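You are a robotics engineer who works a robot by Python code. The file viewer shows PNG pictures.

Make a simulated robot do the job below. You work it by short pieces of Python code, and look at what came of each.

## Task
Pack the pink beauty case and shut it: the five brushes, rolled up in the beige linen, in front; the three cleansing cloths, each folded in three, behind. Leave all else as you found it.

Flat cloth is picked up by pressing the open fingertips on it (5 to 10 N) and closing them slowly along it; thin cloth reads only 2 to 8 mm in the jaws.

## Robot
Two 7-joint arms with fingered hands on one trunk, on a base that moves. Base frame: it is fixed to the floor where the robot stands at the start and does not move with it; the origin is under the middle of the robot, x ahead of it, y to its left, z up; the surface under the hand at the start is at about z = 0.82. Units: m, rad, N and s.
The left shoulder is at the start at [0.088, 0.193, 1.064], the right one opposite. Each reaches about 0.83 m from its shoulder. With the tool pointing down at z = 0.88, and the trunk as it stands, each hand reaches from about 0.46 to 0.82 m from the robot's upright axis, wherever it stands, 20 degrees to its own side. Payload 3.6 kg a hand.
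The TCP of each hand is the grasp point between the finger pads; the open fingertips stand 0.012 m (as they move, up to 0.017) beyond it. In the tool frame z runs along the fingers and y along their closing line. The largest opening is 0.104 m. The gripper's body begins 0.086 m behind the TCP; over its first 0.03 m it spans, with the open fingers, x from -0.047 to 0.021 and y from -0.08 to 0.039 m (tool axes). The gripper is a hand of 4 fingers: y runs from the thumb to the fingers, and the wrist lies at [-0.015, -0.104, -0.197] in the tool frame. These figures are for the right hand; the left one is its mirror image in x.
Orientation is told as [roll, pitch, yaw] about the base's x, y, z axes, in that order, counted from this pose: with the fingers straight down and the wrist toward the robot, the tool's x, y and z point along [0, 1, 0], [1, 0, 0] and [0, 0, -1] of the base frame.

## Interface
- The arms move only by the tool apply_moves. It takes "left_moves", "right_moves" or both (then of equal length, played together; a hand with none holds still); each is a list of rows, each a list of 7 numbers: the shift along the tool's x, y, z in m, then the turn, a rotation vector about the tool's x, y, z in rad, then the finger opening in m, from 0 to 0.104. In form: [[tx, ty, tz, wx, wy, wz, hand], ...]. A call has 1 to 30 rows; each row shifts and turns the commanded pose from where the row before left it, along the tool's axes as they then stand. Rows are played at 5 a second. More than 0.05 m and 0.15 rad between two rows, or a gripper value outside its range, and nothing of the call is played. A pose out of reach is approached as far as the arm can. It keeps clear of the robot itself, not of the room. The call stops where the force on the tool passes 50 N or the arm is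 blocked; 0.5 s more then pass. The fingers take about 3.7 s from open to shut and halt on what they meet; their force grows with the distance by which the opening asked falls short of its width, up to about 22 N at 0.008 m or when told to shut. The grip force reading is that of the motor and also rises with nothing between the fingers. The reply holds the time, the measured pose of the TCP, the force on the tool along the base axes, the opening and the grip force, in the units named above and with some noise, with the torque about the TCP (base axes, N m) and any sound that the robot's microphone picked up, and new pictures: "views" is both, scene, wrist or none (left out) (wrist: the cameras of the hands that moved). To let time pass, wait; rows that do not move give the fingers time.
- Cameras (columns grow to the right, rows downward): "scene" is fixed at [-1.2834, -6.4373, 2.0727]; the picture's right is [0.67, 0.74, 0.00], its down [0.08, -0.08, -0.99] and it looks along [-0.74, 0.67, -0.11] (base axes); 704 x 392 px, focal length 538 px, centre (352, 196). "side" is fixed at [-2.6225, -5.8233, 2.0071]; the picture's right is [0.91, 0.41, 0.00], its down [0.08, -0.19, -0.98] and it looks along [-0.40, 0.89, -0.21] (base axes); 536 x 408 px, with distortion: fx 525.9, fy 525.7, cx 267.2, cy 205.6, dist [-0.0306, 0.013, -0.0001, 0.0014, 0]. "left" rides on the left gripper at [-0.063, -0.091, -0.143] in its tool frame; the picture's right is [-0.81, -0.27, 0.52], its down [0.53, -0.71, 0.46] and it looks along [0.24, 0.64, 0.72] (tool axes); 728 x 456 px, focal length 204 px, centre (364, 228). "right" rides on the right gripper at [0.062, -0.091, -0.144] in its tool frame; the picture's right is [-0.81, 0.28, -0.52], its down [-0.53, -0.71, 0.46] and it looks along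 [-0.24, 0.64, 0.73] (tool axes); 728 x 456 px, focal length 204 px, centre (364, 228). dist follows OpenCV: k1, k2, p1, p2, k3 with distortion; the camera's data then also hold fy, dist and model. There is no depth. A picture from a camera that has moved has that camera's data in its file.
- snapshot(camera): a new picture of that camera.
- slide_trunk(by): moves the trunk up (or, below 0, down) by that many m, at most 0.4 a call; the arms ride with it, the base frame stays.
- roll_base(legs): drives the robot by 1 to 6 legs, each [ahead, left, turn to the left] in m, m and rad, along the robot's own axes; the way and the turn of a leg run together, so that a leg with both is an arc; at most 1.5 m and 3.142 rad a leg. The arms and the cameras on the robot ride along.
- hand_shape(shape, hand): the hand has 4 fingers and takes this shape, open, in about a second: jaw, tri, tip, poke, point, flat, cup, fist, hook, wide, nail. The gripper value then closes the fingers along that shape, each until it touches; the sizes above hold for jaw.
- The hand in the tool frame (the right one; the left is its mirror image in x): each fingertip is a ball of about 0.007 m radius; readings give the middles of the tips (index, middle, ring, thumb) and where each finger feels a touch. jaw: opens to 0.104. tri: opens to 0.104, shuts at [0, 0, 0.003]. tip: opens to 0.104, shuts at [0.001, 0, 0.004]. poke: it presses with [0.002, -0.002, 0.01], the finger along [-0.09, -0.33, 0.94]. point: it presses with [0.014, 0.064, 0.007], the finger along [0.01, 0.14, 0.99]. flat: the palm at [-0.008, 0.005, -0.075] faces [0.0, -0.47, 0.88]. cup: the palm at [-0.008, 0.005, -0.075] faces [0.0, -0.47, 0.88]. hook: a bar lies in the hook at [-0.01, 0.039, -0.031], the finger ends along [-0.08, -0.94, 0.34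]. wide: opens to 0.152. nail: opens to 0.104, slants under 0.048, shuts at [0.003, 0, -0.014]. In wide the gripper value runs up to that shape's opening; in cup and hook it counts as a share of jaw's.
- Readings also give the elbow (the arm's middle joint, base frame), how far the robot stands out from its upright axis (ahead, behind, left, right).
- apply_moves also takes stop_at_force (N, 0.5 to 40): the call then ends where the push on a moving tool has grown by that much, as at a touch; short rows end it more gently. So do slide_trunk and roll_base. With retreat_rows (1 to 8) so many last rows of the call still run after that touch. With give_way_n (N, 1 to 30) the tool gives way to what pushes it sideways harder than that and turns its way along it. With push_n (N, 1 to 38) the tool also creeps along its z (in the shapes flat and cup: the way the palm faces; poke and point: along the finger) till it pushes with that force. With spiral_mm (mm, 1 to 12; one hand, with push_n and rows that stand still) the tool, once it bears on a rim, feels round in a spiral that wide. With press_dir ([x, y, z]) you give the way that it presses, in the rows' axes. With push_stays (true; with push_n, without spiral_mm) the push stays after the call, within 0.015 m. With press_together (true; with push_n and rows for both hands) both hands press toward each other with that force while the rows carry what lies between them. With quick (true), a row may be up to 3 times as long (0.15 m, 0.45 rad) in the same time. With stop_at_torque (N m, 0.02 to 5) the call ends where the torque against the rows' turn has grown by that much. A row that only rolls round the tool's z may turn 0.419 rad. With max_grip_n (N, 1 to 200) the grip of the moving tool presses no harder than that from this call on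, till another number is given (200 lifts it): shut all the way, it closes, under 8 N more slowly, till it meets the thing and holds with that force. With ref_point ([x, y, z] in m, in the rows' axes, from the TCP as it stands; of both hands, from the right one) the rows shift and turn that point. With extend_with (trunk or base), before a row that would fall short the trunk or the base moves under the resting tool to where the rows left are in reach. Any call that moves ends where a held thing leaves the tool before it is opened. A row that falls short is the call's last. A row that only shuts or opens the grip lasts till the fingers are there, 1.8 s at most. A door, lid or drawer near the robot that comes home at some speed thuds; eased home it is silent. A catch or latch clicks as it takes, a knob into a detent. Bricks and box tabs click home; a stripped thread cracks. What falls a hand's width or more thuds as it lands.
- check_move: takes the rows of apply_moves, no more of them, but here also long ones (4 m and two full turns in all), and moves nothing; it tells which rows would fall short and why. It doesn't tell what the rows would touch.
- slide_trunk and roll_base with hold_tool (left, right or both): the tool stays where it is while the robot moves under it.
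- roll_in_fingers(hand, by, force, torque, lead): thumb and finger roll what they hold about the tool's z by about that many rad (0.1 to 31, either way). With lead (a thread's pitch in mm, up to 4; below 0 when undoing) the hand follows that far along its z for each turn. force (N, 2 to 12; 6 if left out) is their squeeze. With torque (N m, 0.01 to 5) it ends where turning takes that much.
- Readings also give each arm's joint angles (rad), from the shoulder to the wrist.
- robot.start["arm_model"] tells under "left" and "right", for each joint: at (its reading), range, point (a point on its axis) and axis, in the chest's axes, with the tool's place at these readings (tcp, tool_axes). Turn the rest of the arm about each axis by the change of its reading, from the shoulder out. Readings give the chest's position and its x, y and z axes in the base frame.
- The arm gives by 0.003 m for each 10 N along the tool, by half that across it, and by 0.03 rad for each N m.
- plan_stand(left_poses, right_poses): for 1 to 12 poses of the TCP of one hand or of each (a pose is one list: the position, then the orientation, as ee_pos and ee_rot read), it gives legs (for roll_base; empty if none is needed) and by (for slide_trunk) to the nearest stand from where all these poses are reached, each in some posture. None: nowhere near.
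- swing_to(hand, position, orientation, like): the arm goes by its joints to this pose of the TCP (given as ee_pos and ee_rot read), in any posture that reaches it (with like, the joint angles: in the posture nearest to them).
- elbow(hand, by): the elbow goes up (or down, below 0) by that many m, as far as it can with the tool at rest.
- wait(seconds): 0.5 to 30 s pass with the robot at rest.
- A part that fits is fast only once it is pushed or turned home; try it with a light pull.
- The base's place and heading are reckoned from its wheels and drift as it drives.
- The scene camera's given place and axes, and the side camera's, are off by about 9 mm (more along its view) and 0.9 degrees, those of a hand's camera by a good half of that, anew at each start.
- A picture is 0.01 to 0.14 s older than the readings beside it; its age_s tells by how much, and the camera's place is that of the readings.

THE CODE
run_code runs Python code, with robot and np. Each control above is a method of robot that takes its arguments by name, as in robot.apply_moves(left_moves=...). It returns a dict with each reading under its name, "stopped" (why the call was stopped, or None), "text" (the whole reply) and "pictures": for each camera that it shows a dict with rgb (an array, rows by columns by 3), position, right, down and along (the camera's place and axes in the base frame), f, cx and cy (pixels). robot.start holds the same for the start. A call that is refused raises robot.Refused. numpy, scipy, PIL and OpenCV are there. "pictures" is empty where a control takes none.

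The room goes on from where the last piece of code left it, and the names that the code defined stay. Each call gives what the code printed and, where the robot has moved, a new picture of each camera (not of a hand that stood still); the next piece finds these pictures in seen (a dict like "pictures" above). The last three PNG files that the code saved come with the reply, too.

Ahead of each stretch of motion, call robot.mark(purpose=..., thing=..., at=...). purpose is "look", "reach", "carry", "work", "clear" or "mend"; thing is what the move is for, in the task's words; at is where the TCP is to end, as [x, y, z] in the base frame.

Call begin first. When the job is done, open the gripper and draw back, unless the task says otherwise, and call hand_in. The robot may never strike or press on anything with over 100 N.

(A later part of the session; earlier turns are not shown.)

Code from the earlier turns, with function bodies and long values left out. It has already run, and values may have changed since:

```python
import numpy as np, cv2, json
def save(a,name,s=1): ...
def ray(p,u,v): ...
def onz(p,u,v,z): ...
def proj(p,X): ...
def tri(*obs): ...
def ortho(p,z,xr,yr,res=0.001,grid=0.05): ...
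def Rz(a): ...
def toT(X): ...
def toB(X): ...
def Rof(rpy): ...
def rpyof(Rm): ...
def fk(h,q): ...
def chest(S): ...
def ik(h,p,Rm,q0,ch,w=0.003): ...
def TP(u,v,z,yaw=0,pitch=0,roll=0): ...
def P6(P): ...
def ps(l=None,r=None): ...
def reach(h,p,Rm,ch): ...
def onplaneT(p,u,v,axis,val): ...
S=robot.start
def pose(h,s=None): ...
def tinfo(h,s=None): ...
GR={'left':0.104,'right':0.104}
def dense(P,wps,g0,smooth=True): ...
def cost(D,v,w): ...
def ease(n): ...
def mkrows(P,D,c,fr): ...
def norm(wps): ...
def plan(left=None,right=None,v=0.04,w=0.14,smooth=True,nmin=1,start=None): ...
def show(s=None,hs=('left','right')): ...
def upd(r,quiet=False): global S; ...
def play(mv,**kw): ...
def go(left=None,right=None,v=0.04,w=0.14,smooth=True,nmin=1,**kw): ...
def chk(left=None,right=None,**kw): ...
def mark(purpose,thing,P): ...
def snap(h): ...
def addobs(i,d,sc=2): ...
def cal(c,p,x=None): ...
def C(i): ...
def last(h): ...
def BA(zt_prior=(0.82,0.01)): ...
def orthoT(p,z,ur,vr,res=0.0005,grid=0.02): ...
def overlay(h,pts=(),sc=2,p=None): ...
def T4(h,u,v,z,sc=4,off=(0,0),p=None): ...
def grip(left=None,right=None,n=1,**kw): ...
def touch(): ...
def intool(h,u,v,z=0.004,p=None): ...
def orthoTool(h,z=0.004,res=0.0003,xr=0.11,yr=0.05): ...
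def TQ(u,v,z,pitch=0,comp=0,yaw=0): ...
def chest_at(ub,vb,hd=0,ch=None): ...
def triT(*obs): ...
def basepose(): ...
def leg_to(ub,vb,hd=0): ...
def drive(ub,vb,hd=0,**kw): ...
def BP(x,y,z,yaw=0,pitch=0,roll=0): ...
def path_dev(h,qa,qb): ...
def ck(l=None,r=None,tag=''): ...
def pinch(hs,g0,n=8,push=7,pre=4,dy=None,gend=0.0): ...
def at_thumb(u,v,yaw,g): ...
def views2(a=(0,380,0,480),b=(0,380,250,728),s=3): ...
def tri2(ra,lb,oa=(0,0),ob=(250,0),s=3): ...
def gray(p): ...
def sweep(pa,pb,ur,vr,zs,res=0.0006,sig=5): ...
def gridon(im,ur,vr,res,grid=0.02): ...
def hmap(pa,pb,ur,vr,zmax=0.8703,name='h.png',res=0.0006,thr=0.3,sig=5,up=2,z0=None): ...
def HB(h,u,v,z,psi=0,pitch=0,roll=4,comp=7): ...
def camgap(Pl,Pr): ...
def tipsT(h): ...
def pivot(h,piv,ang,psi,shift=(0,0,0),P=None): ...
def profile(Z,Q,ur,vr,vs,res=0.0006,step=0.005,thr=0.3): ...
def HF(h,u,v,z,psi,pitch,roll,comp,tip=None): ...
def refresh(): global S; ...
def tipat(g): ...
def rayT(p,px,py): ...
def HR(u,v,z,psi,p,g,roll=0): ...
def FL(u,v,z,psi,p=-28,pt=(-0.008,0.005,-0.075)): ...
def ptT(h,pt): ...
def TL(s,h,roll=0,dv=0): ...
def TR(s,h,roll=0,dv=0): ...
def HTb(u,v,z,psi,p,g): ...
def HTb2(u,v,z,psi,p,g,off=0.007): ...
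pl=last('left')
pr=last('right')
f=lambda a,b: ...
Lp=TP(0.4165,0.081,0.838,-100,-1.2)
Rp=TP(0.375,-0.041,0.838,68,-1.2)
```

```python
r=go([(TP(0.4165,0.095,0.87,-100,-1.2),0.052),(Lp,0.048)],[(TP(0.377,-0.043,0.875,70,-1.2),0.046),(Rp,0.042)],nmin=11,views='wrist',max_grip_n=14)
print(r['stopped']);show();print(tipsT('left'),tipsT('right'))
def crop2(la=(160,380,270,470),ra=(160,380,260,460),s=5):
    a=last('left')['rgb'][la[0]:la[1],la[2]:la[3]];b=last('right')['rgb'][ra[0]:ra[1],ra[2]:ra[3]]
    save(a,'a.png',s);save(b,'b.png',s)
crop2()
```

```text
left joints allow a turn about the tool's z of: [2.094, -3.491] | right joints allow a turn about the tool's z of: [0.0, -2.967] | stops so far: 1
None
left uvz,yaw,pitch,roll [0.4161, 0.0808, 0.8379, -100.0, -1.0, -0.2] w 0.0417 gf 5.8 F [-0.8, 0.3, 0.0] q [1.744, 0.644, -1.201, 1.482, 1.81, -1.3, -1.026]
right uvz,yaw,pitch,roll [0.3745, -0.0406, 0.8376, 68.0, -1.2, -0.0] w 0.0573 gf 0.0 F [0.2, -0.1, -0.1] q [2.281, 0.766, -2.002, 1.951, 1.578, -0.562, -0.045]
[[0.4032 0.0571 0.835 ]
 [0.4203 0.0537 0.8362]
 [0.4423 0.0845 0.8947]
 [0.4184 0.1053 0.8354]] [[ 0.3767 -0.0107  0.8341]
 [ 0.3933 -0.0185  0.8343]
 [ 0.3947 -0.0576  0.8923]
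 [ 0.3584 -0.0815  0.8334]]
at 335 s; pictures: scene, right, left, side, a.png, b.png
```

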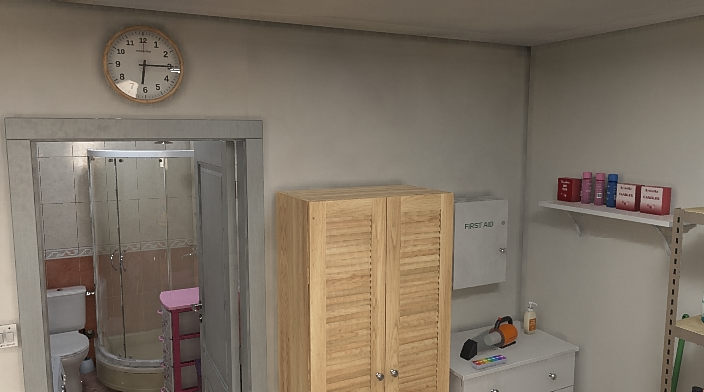

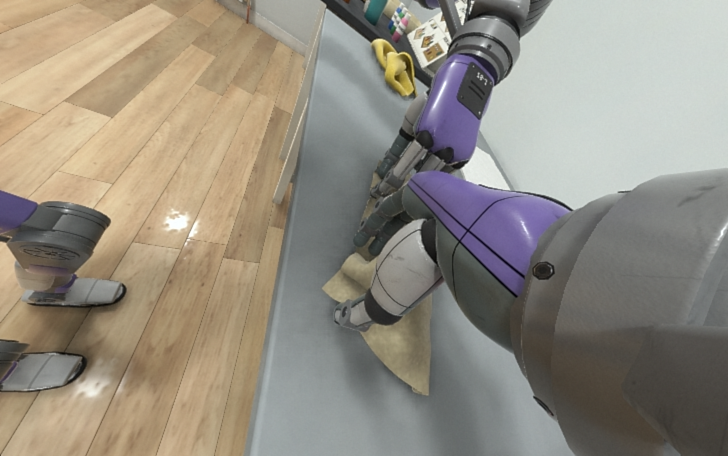

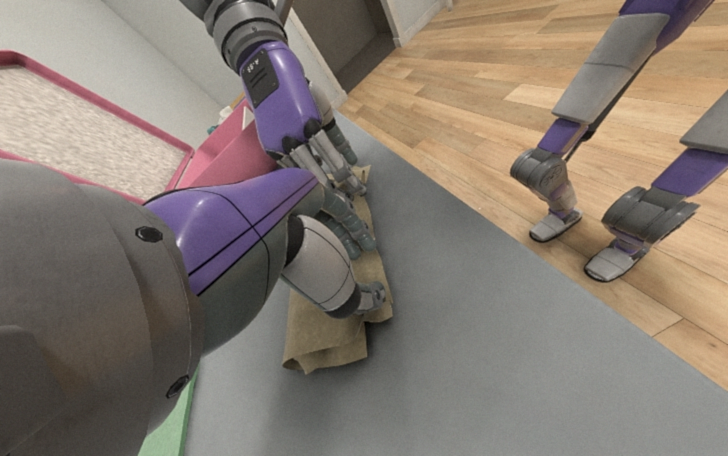

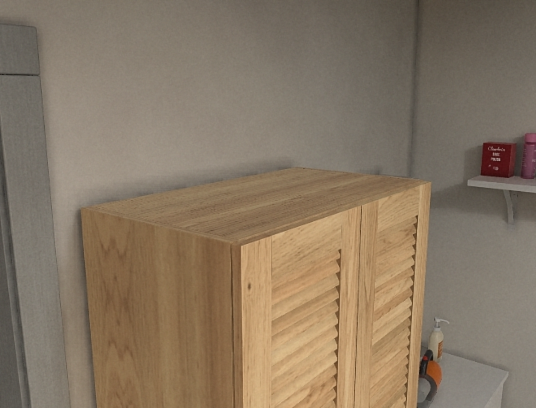

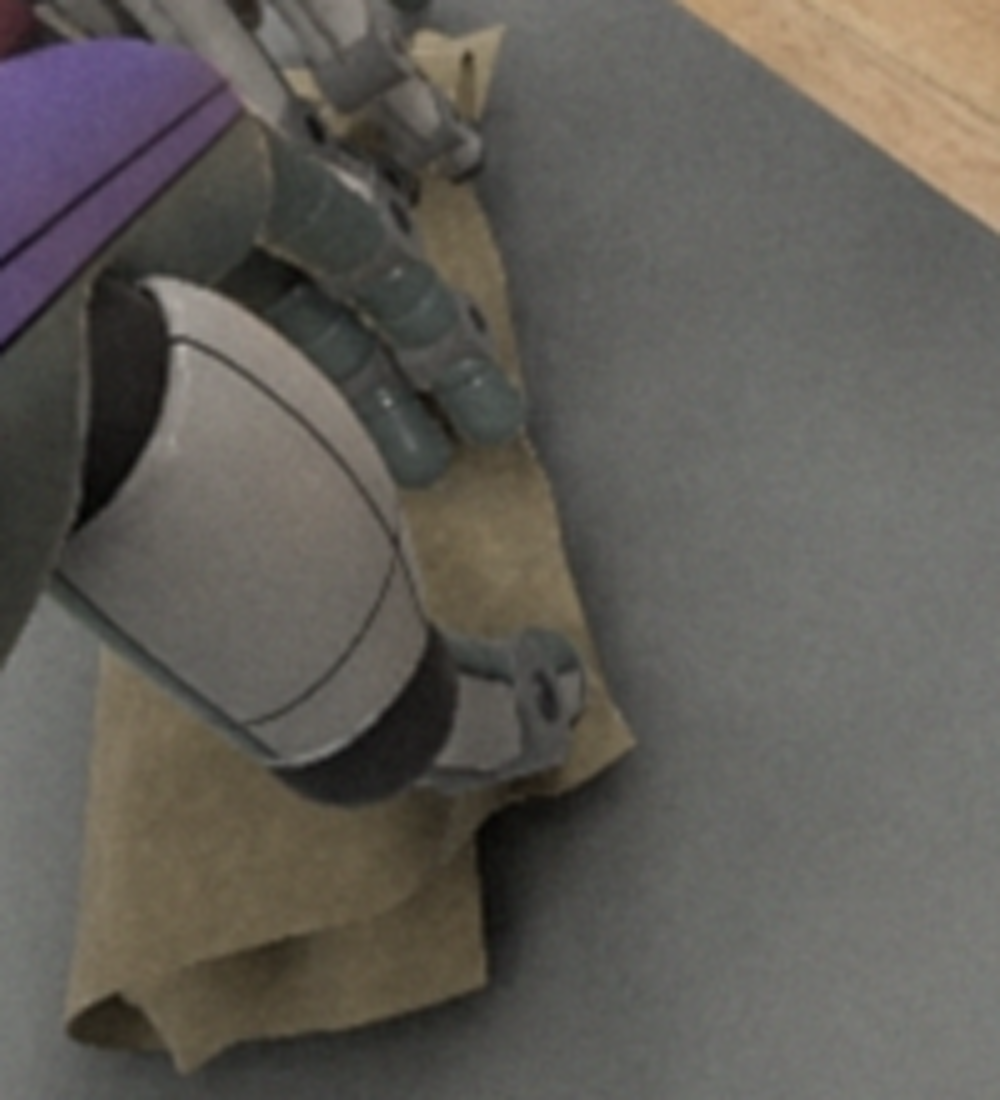

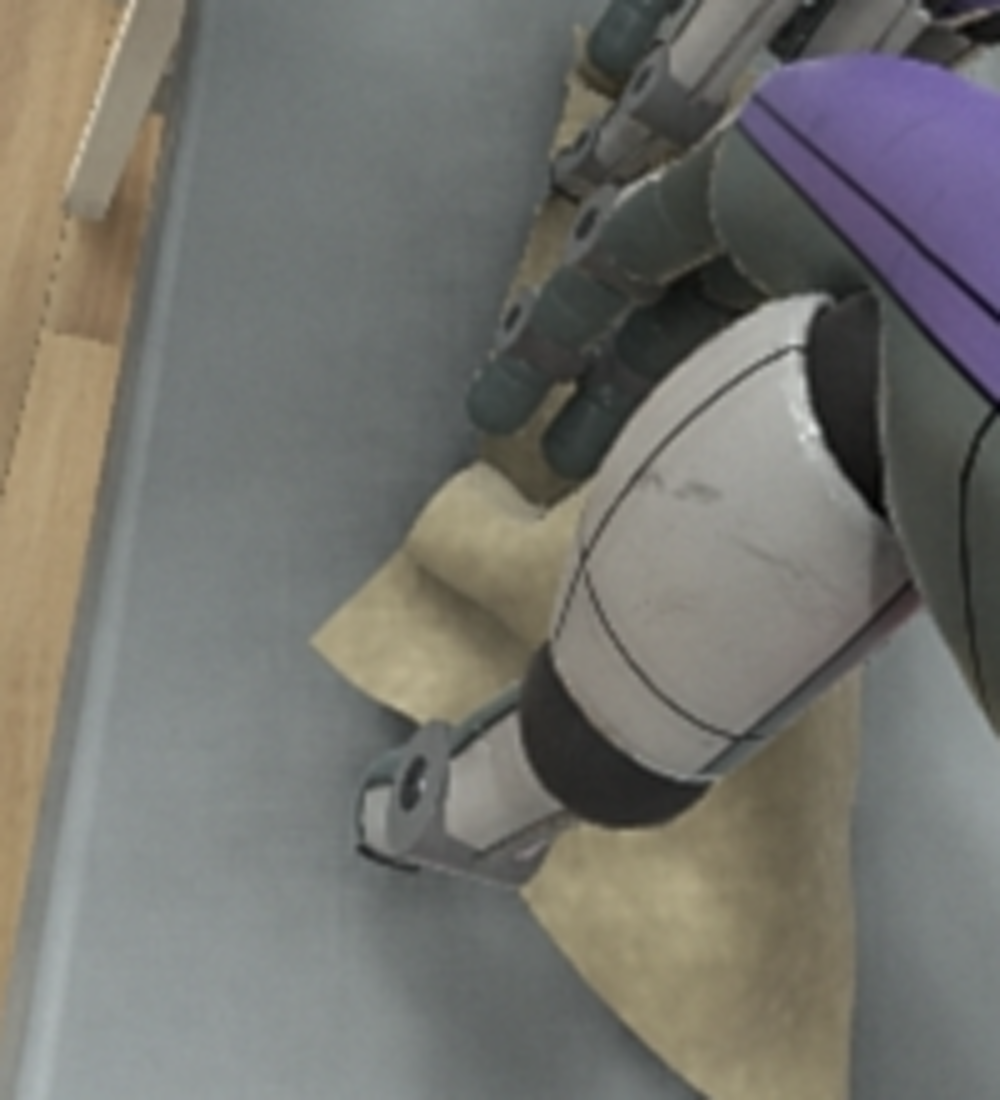

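```python
mark('reach','beige linen',TP(0.414,0.063,0.833))
r=play({'right_moves':[[0,0.001,0,0,0,0,0.038]]*3+[[0,0,0,0,0,0,0.038]]});print(tipsT('right'))
n=16
mv={'left_moves':[[0,0,0,0,0,0,0.045]]*4+[[0,0.017/n,0,0,0,0,float(x)] for x in np.linspace(0.045,0,n+1)[1:]]+[[0]*7]*2,
    'right_moves':[[0,0,0,0,0,0,0.038]]*4+[[0,0.006/n,0,0,0,0,float(x)] for x in np.linspace(0.038,0,n+1)[1:]]+[[0]*7]*2}
r=play(mv,push_n=7,views='wrist')
print(r['stopped']);show();touch();crop2()
```

```text
STOPPED: stopped in row 1 (left hand): the held thing left the tool; the commanded pose is now the measured one
   right joints allow a turn about the tool's z of: [0.0, -2.967] | stops so far: 1 | stopped in row 1 (left hand): the held thing left the tool; the commanded pose is now the measured one
[[ 0.3734 -0.0243  0.8367]
 [ 0.3894 -0.0293  0.8367]
 [ 0.3947 -0.0585  0.8965]
 [ 0.3681 -0.0535  0.8374]]
   right_touch: [[0.0078, 0.0075, 0.01], -, -, [0.0042, -0.0061, 0.0098]] | left joints allow a turn about the tool's z of: [2.094, -3.491] | right joints allow a turn about the tool's z of: [0.0, -2.967] | stops so far: 1
None
left uvz,yaw,pitch,roll [0.413, 0.0637, 0.8299, -100.0, -1.1, -0.1] w 0.0066 gf 13.8 F [0.1, 2.1, 5.8] q [1.728, 0.611, -1.206, 1.484, 1.78, -1.276, -1.0]
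right uvz,yaw,pitch,roll [0.3775, -0.0334, 0.8299, 68.0, -1.5, -0.1] w 0.0082 gf 13.8 F [-1.2, -0.4, 8.1] q [2.255, 0.742, -1.995, 1.927, 1.555, -0.548, -0.031]
left touch None tips [[-0.0082, 0.005, 0.0018], [0.0091, 0.007, 0.0016], [0.0247, -0.004, -0.0653], [-0.0011, -0.0008, -0.0003]]
right touch [[0.0078, 0.0075, 0.01], None, None, [0.0042, -0.0061, 0.0098]] tips [[0.0079, 0.0075, 0.0021], [-0.009, 0.0081, 0.0025], [-0.0252, -0.004, -0.0656], [0.001, -0.004, 0.0001]]
at 340 s; pictures: scene, right, left, side, a.png, b.png
```

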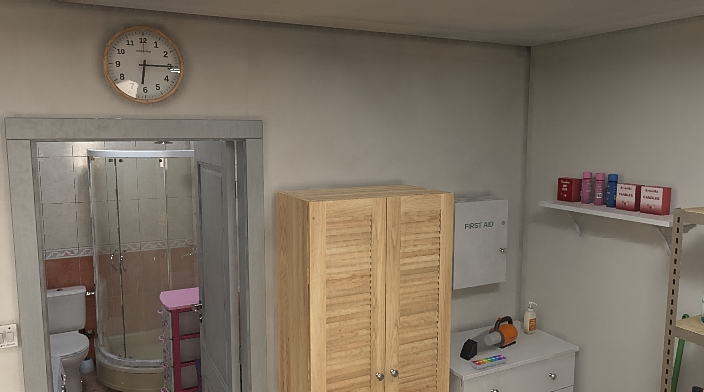

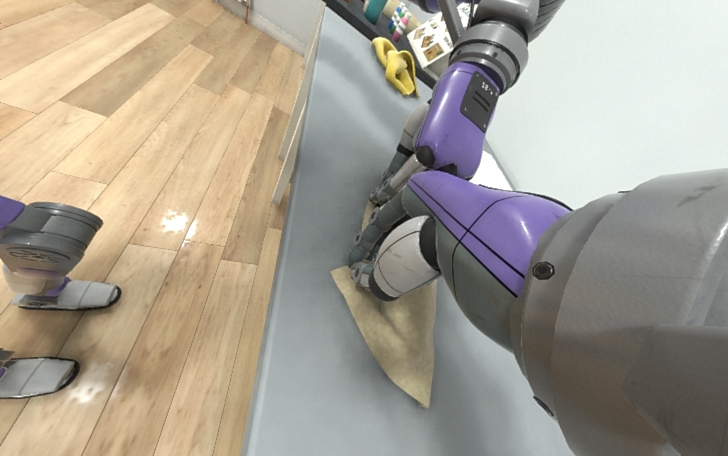

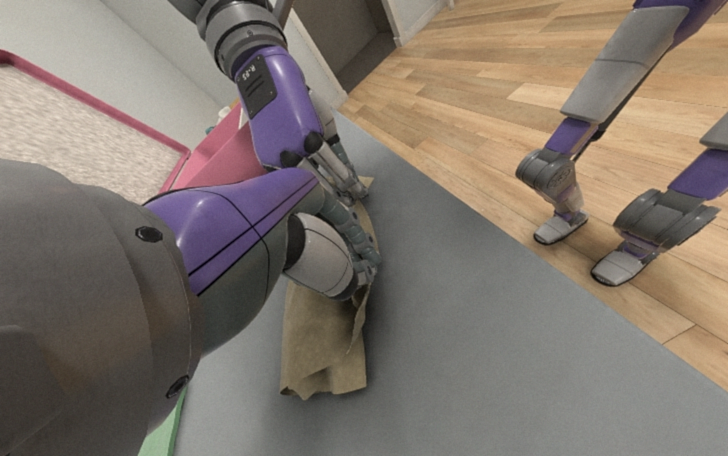

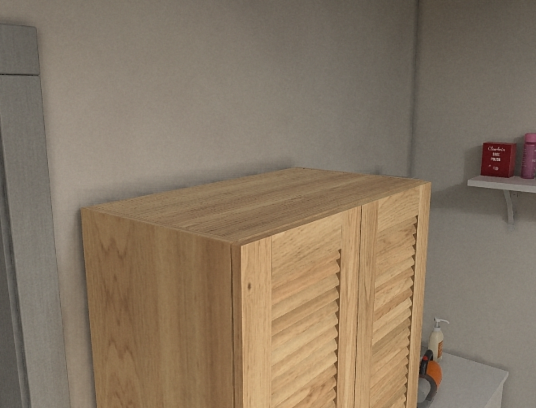

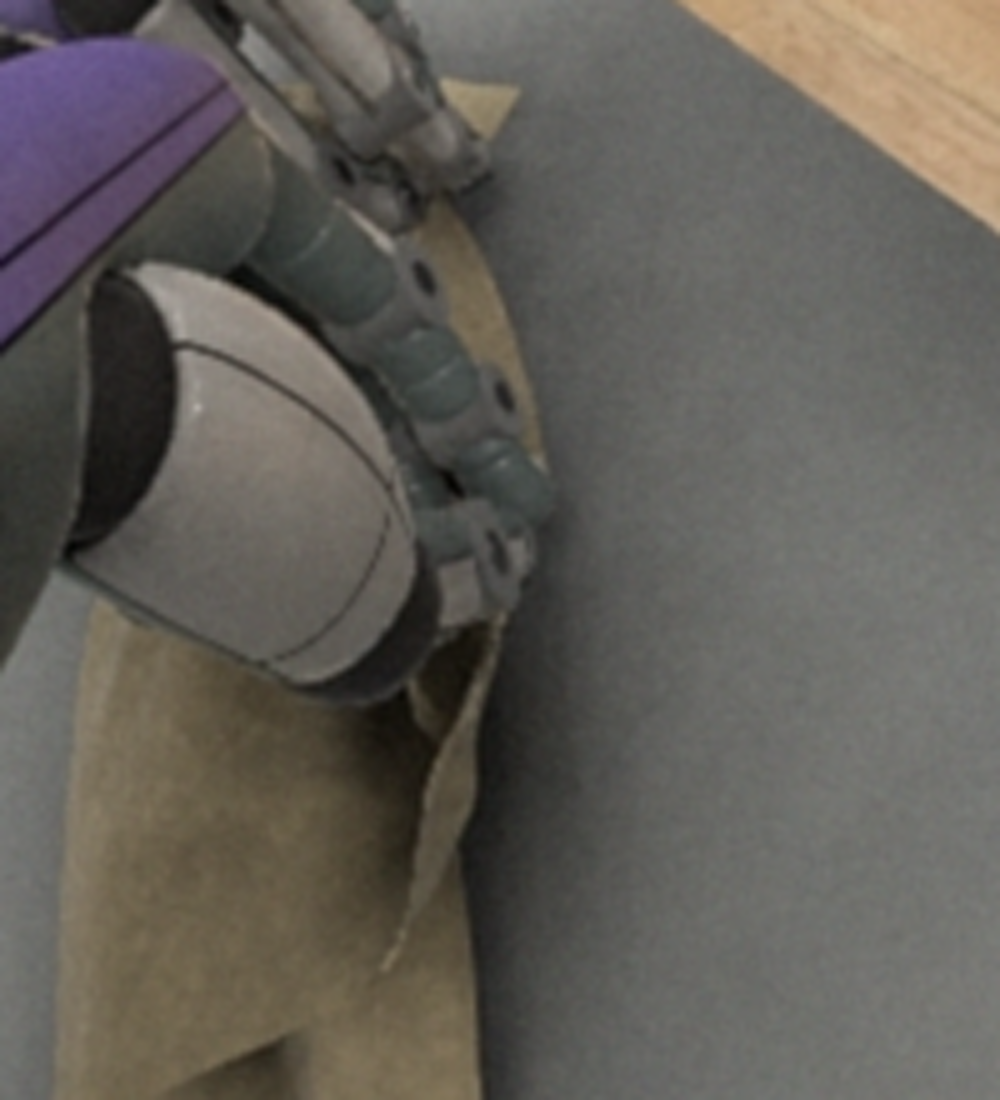

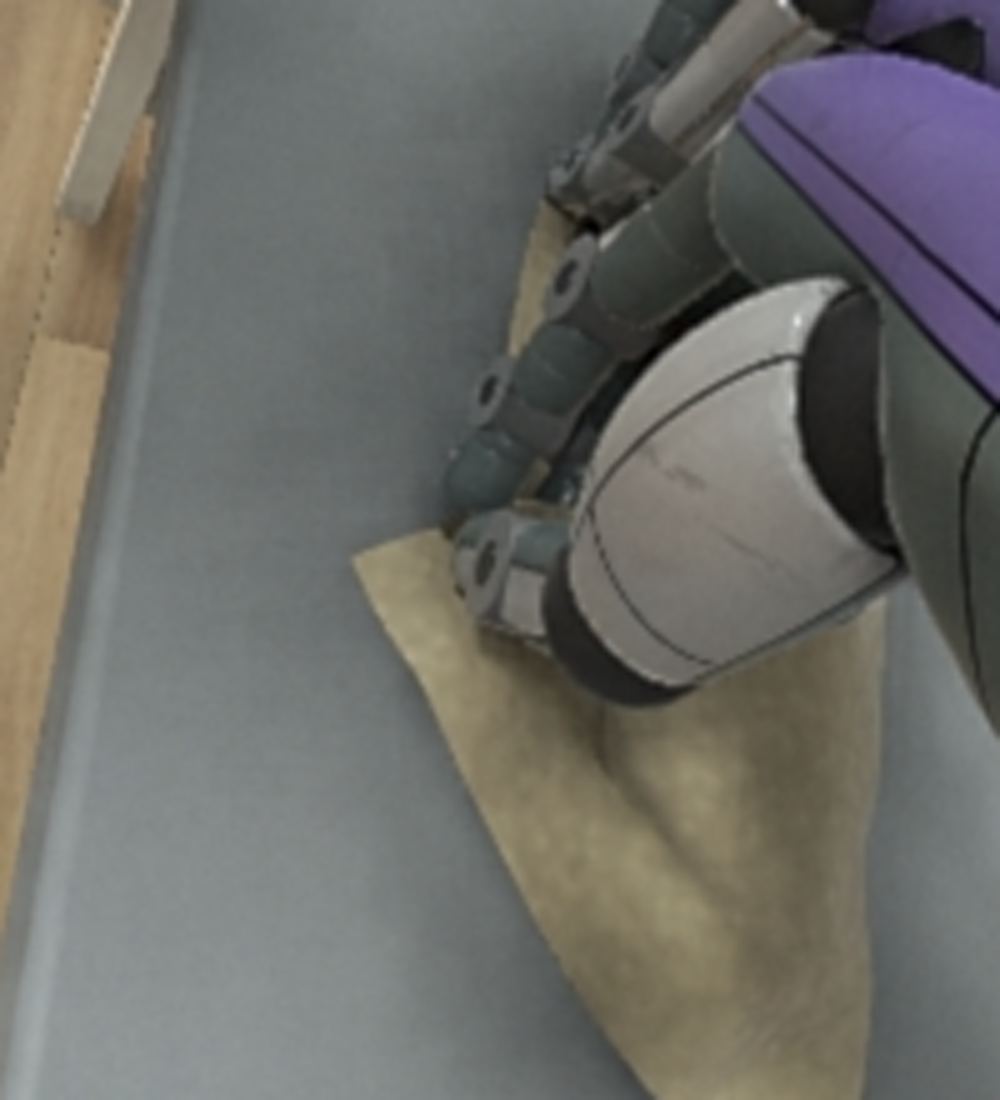

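```python
fw=np.array([np.cos(np.radians(-17)),np.sin(np.radians(-17))])
l0=np.array([0.413,0.0637]);r0=np.array([0.3775,-0.0334])
def LR(s,z,sr=None,zr=None,dv=0):
    a=l0+fw*s;b=r0+fw*(s if sr is None else sr)
    return TP(a[0],a[1]+dv,z,-100,-1.2),TP(b[0],b[1]-dv,z if zr is None else zr,68,-1.2)
W=[LR(0.003,0.85),LR(0.025,0.885)]
mark('work','beige linen',W[-1][1])
r=go([w[0] for w in W],[w[1] for w in W],v=0.015,views='wrist')
print(r['stopped']);show();crop2((150,400,250,470),(150,400,250,470),4)
```

```text
left joints allow a turn about the tool's z of: [1.92, -3.84] | right joints allow a turn about the tool's z of: [2.967, -2.793] | stops so far: 1
None
left uvz,yaw,pitch,roll [0.4377, 0.0562, 0.8818, -100.0, -1.0, -0.2] w 0.0047 gf 13.8 F [-0.7, 0.1, -0.1] q [1.829, 0.539, -1.164, 1.377, 1.813, -1.381, -0.984]
right uvz,yaw,pitch,roll [0.4013, -0.0414, 0.8819, 67.9, -1.2, -0.1] w 0.007 gf 13.9 F [0.2, 0.5, -0.1] q [2.307, 0.756, -1.892, 1.862, 1.745, -0.684, -0.175]
at 342 s; pictures: scene, right, left, side, a.png, b.png
```

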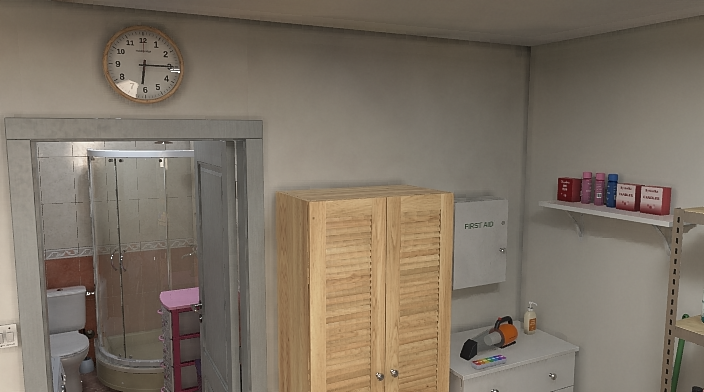

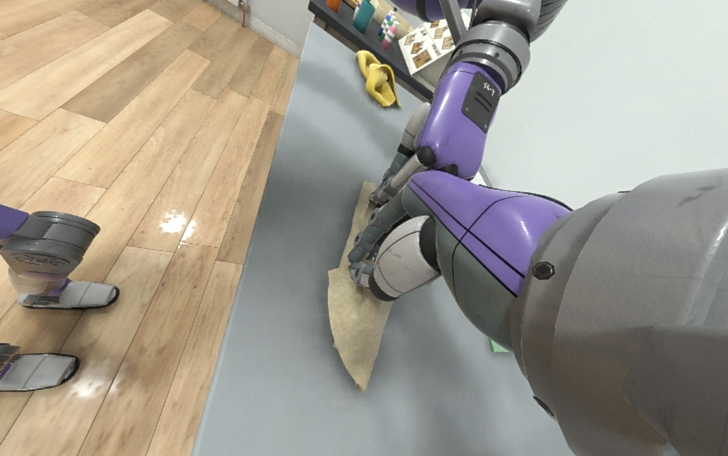

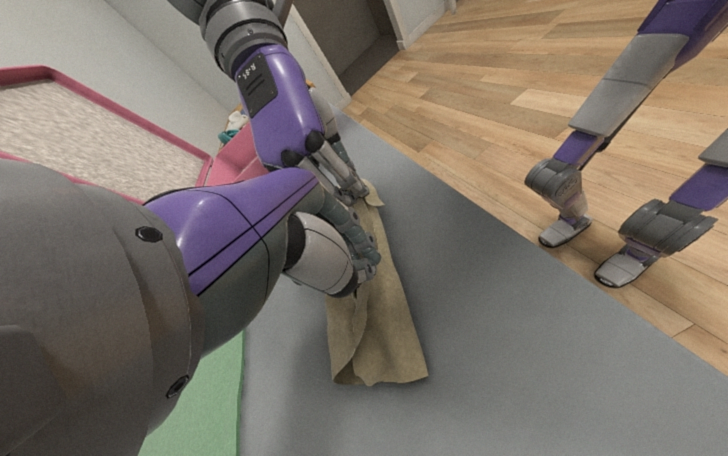

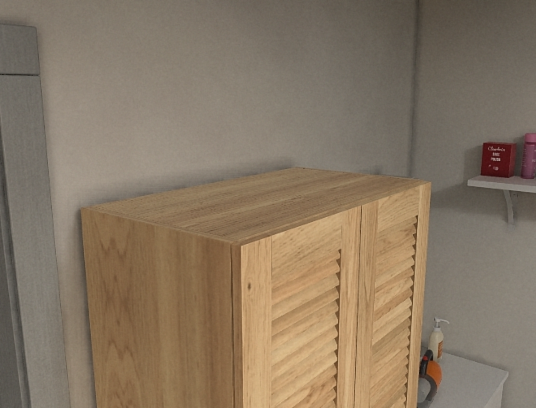

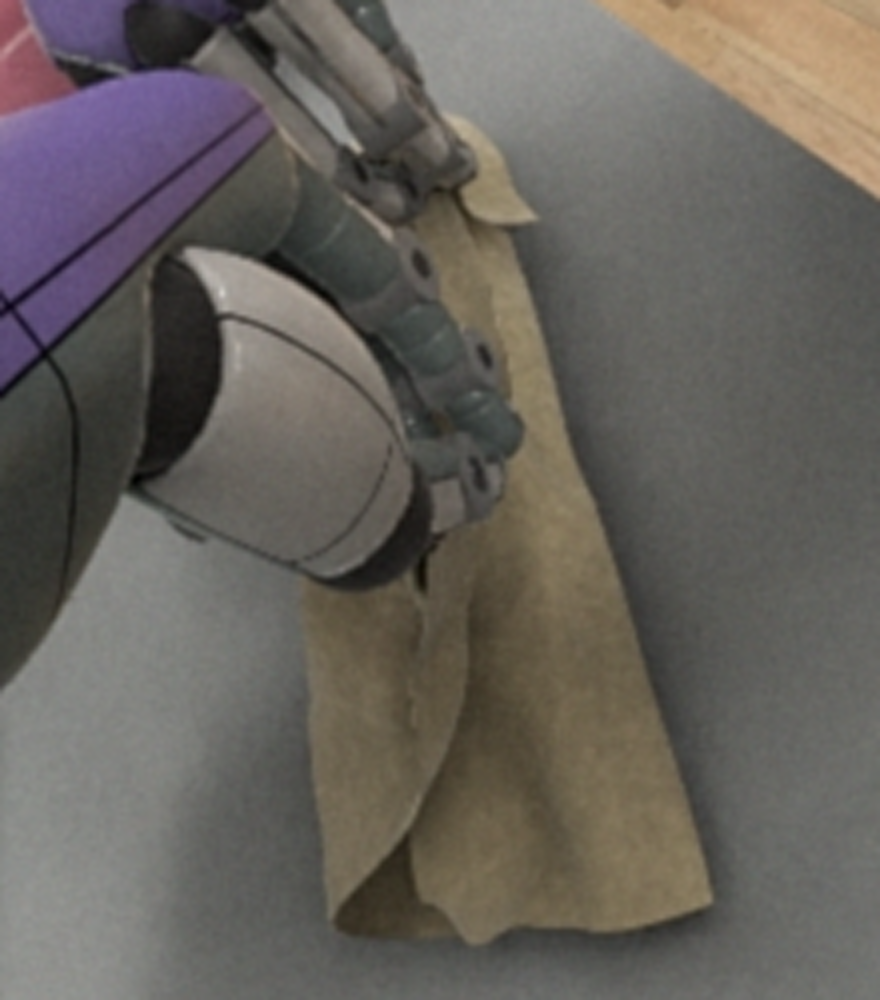

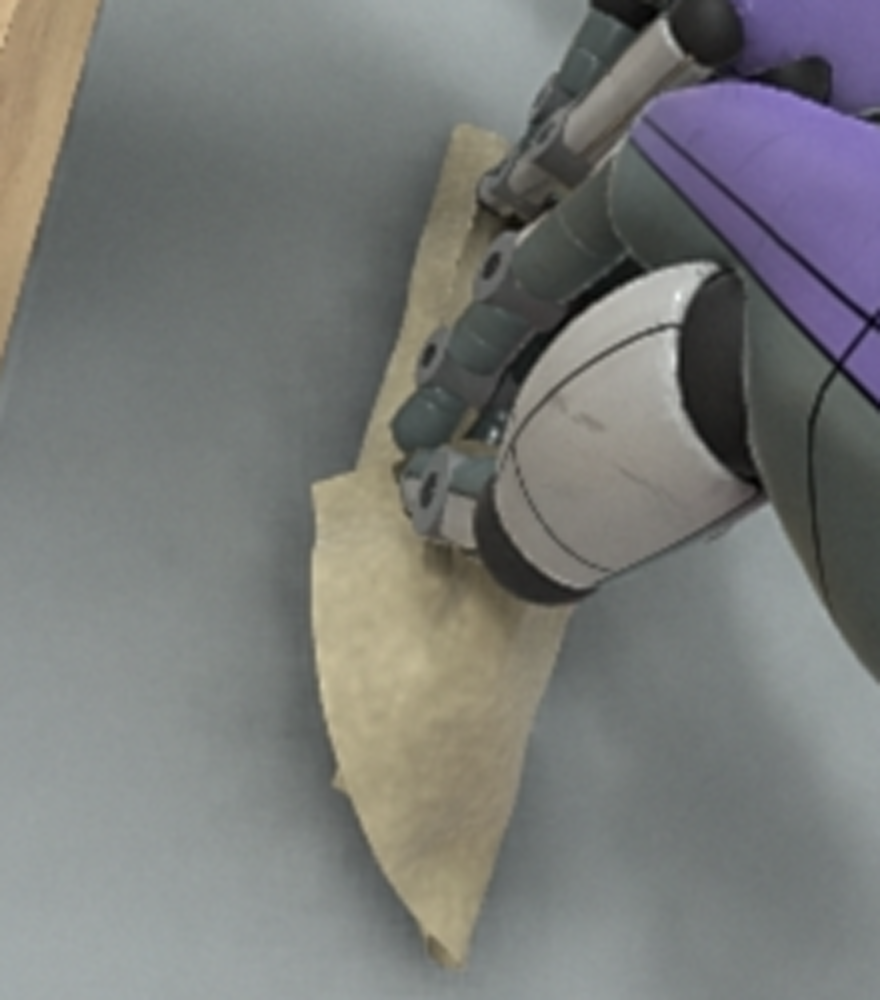

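```python
def orth2(z=0.825,ur=(0.32,0.58),vr=(-0.18,0.18),res=0.0003):
    save(orthoT(last('left'),z,ur,vr,res),'a.png',1);save(orthoT(last('right'),z,ur,vr,res),'b.png',1)
orth2()
```

```text
at 342 s; pictures: a.png, b.png
```

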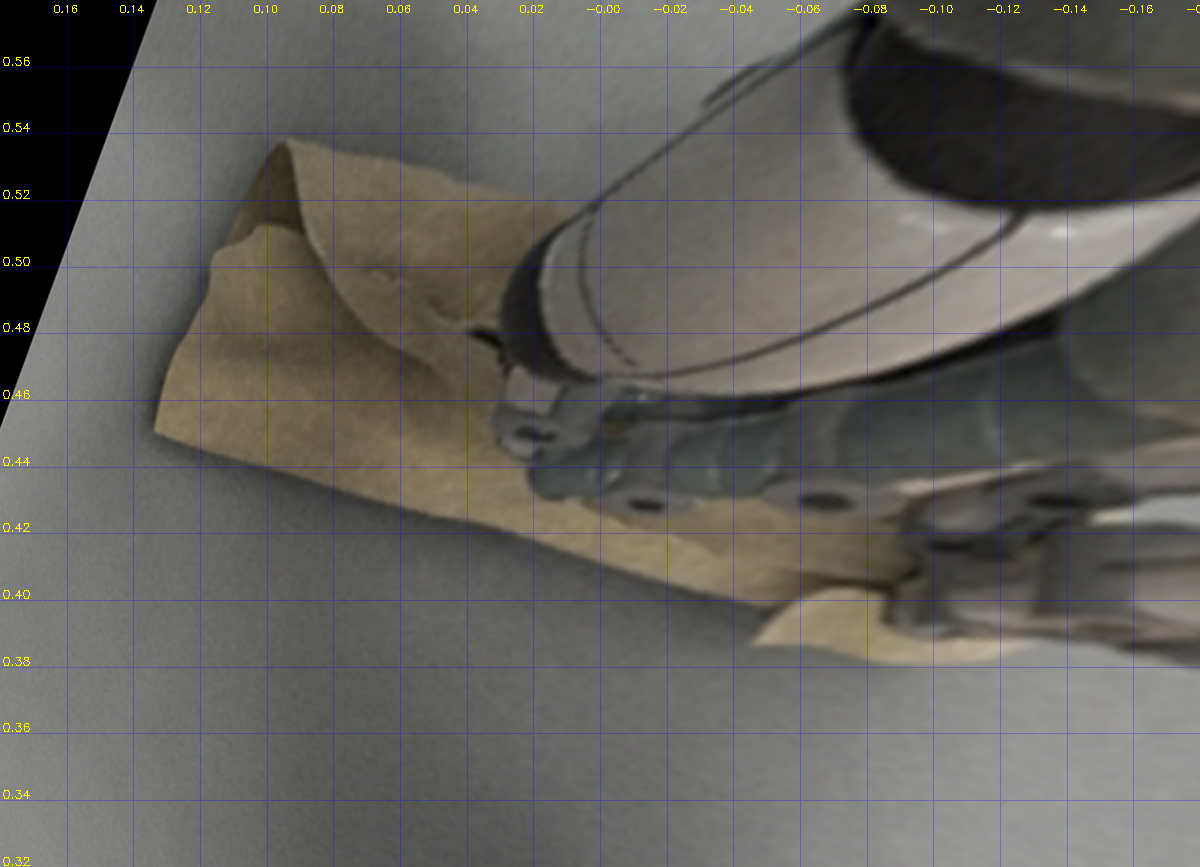

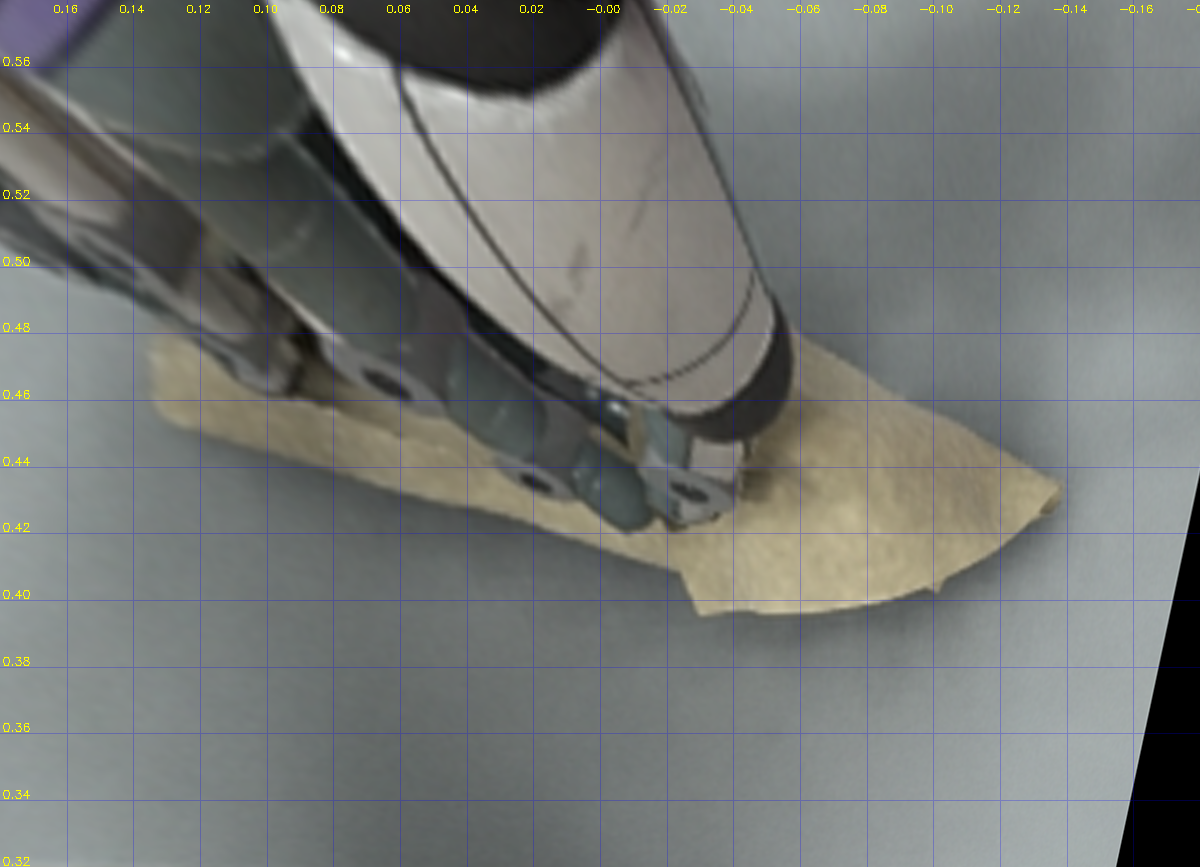

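```python
W=[LR(0.05,0.915),LR(0.066,0.935)]
mark('work','beige linen',W[-1][1])
r=go([w[0] for w in W],[w[1] for w in W],v=0.012,views='wrist')
print(r['stopped']);show();crop2((150,400,250,470),(150,400,250,470),5)
save(orthoT(last('left'),0.828,(0.34,0.56),(-0.15,0.17),0.0003),'c.png',1)
```

```text
left joints allow a turn about the tool's z of: [0.698, -3.84] | right joints allow a turn about the tool's z of: [3.665, -2.269] | stops so far: 1
None
left uvz,yaw,pitch,roll [0.4758, 0.0447, 0.9349, -100.0, -1.2, 0.2] w 0.0047 gf 14.4 F [-1.2, 0.5, -0.4] q [1.951, 0.407, -1.129, 1.133, 1.834, -1.491, -1.04]
right uvz,yaw,pitch,roll [0.4408, -0.052, 0.9344, 67.9, -1.1, -0.1] w 0.007 gf 13.8 F [0.1, 0.3, -0.2] q [2.34, 0.723, -1.792, 1.684, 1.925, -0.833, -0.342]
at 344 s; pictures: scene, right, left, side, a.png, b.png, c.png
```

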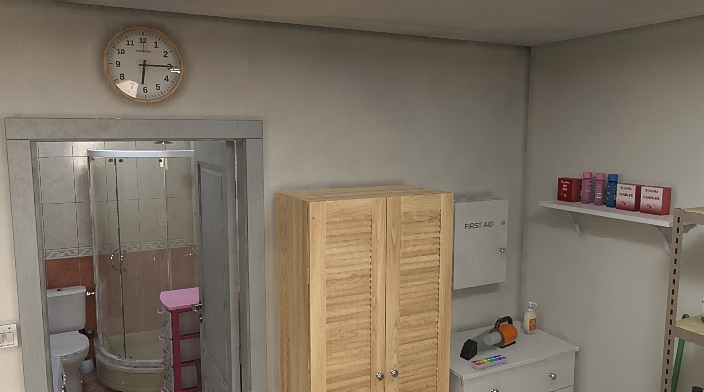

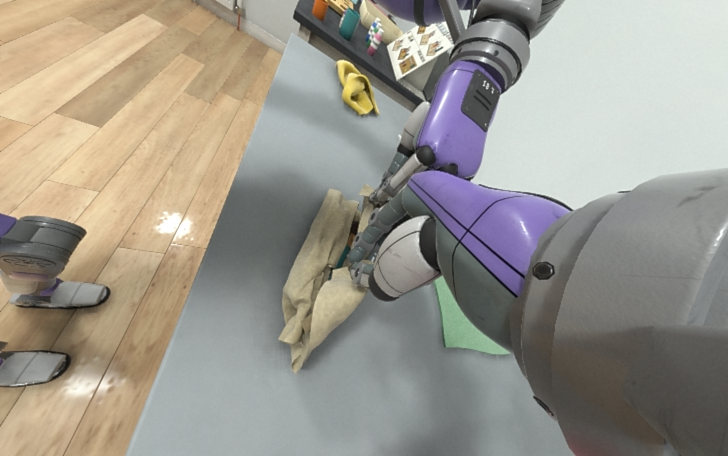

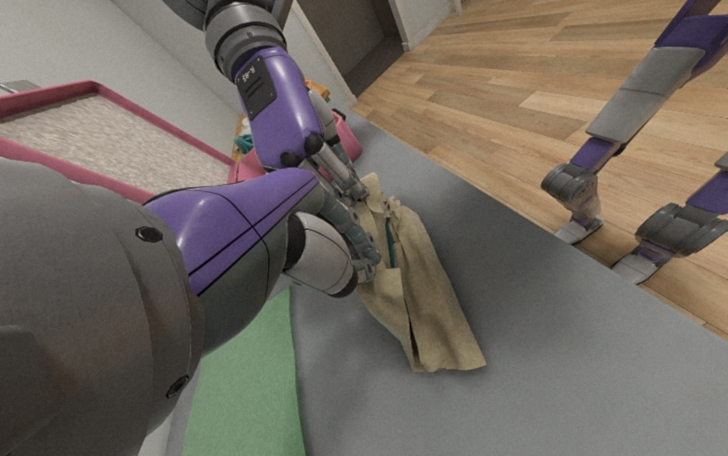

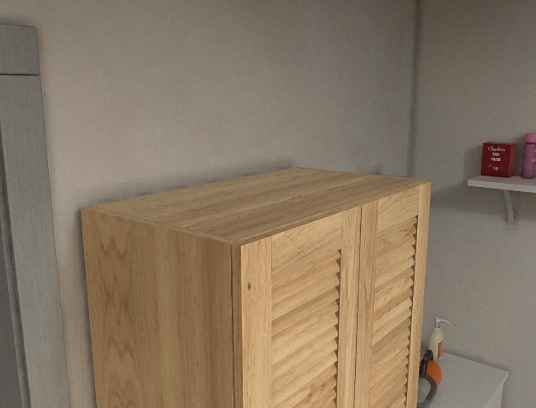

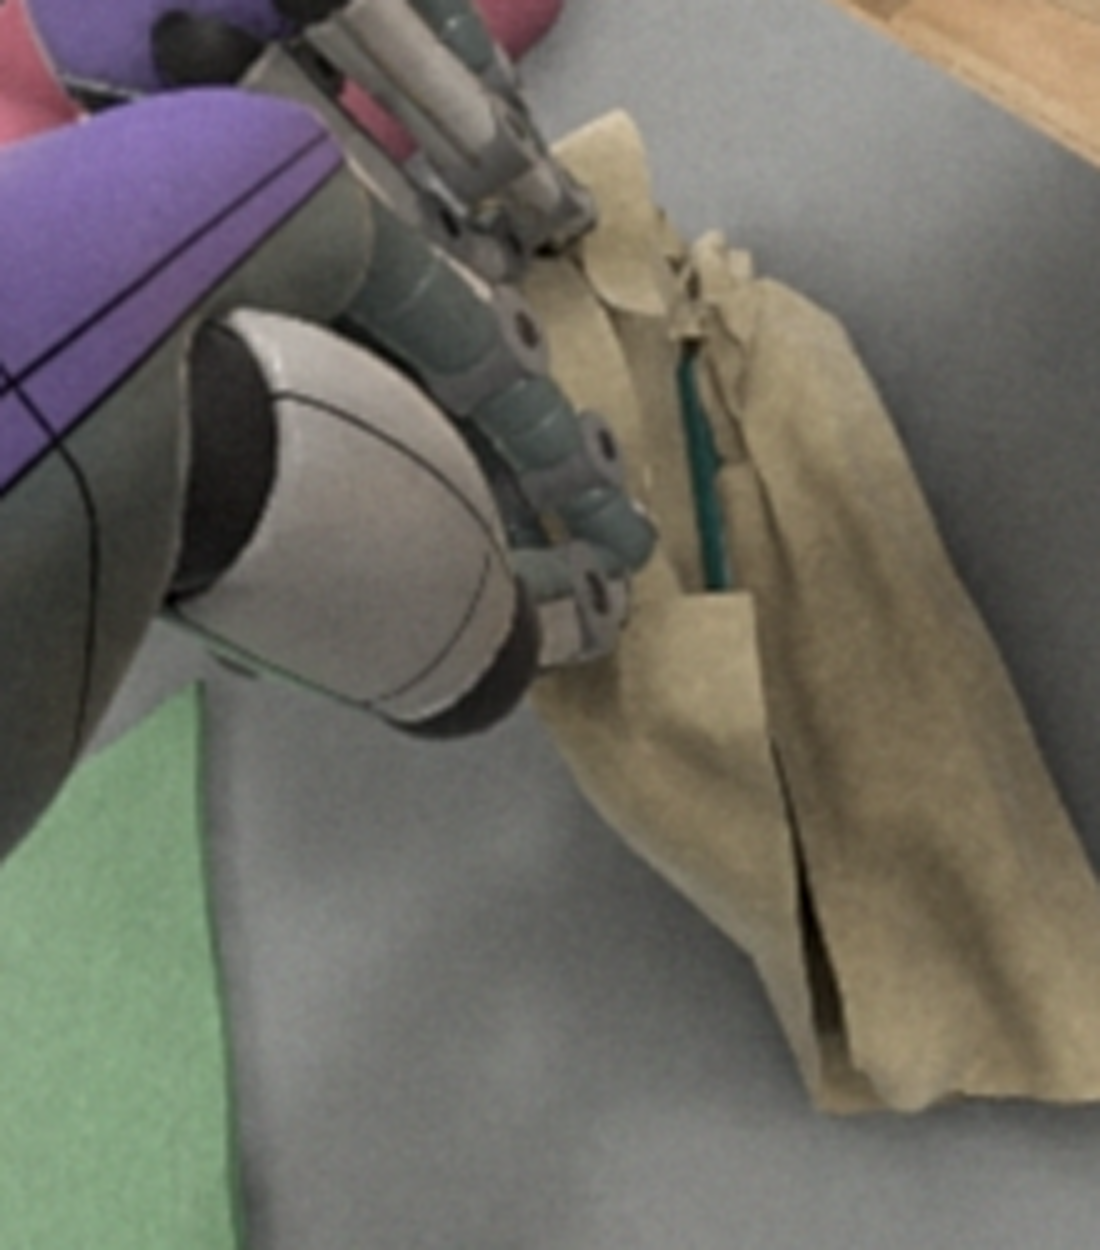

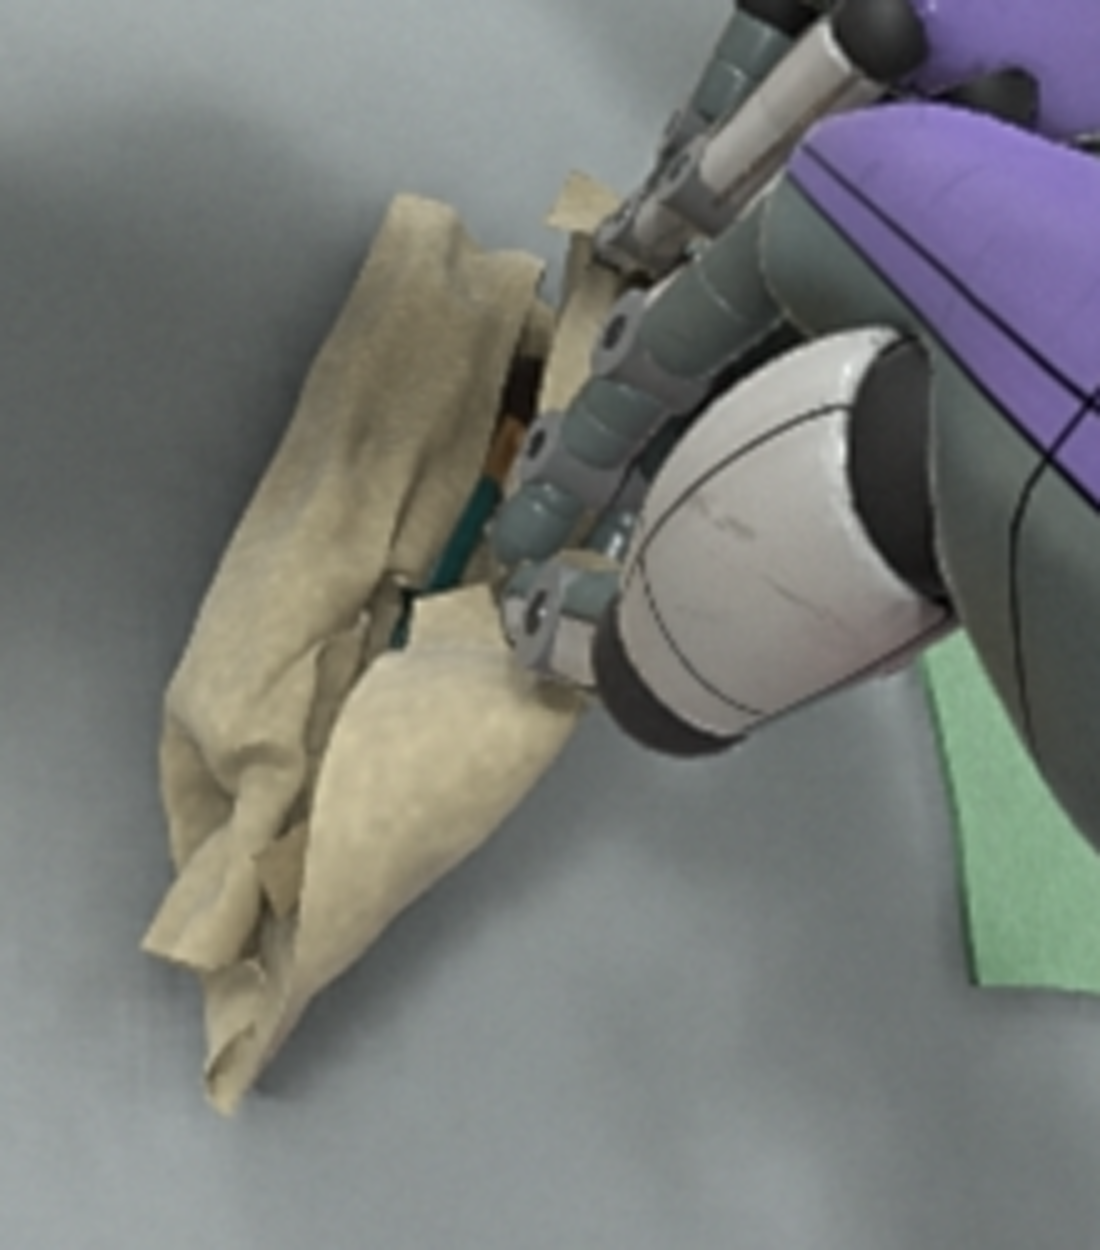

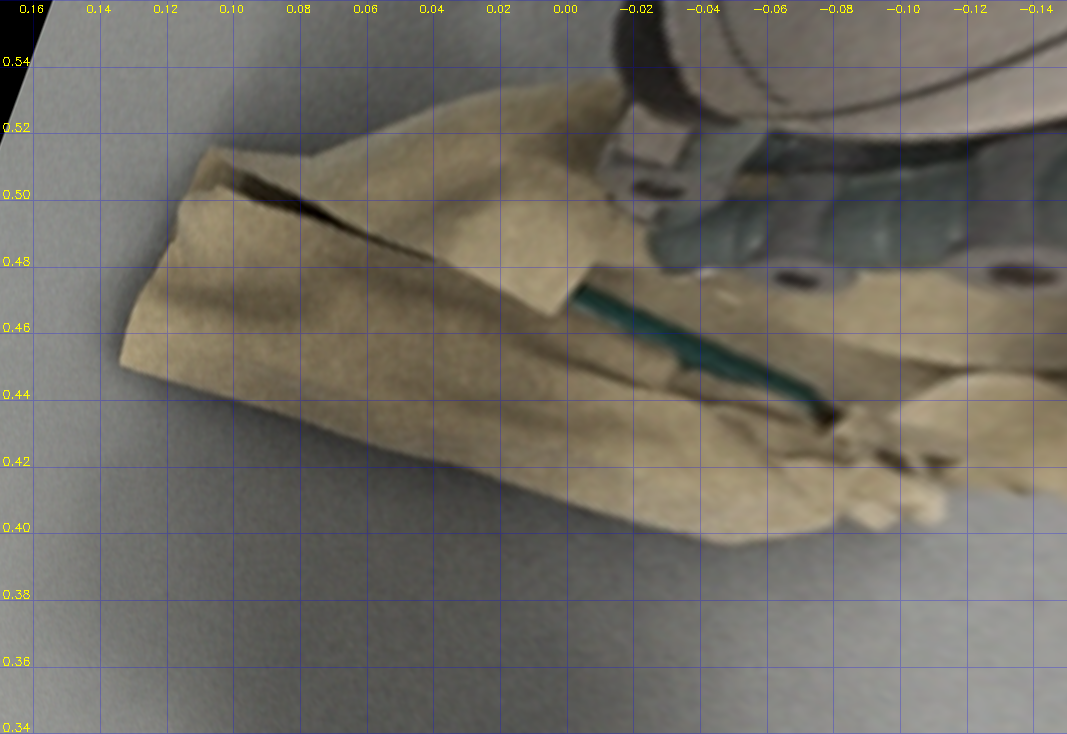

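```python
W=[LR(0.058,0.958)]
mark('work','beige linen',W[-1][1])
r=go([w[0] for w in W],[w[1] for w in W],v=0.005,views='wrist')
print(r['stopped']);show();crop2((170,390,320,500),(170,390,250,430),6)
save(np.vstack([orthoT(last(h),0.83,(0.37,0.54),(-0.15,0.17),0.0003) for h in('left','right')]),'c.png',1)
```

```text
left joints allow a turn about the tool's z of: [0.698, -3.84] | right joints allow a turn about the tool's z of: [3.491, -2.443] | stops so far: 1
None
left uvz,yaw,pitch,roll [0.4684, 0.0464, 0.958, -100.0, -1.3, -0.1] w 0.0047 gf 13.6 F [-0.6, 0.0, -0.3] q [1.995, 0.429, -1.136, 1.171, 1.873, -1.508, -0.997]
right uvz,yaw,pitch,roll [0.4336, -0.0506, 0.9577, 67.9, -1.1, 0.4] w 0.007 gf 13.4 F [0.5, 0.0, 0.0] q [2.402, 0.728, -1.796, 1.705, 1.967, -0.862, -0.323]
at 346 s; pictures: scene, right, left, side, a.png, b.png, c.png
```

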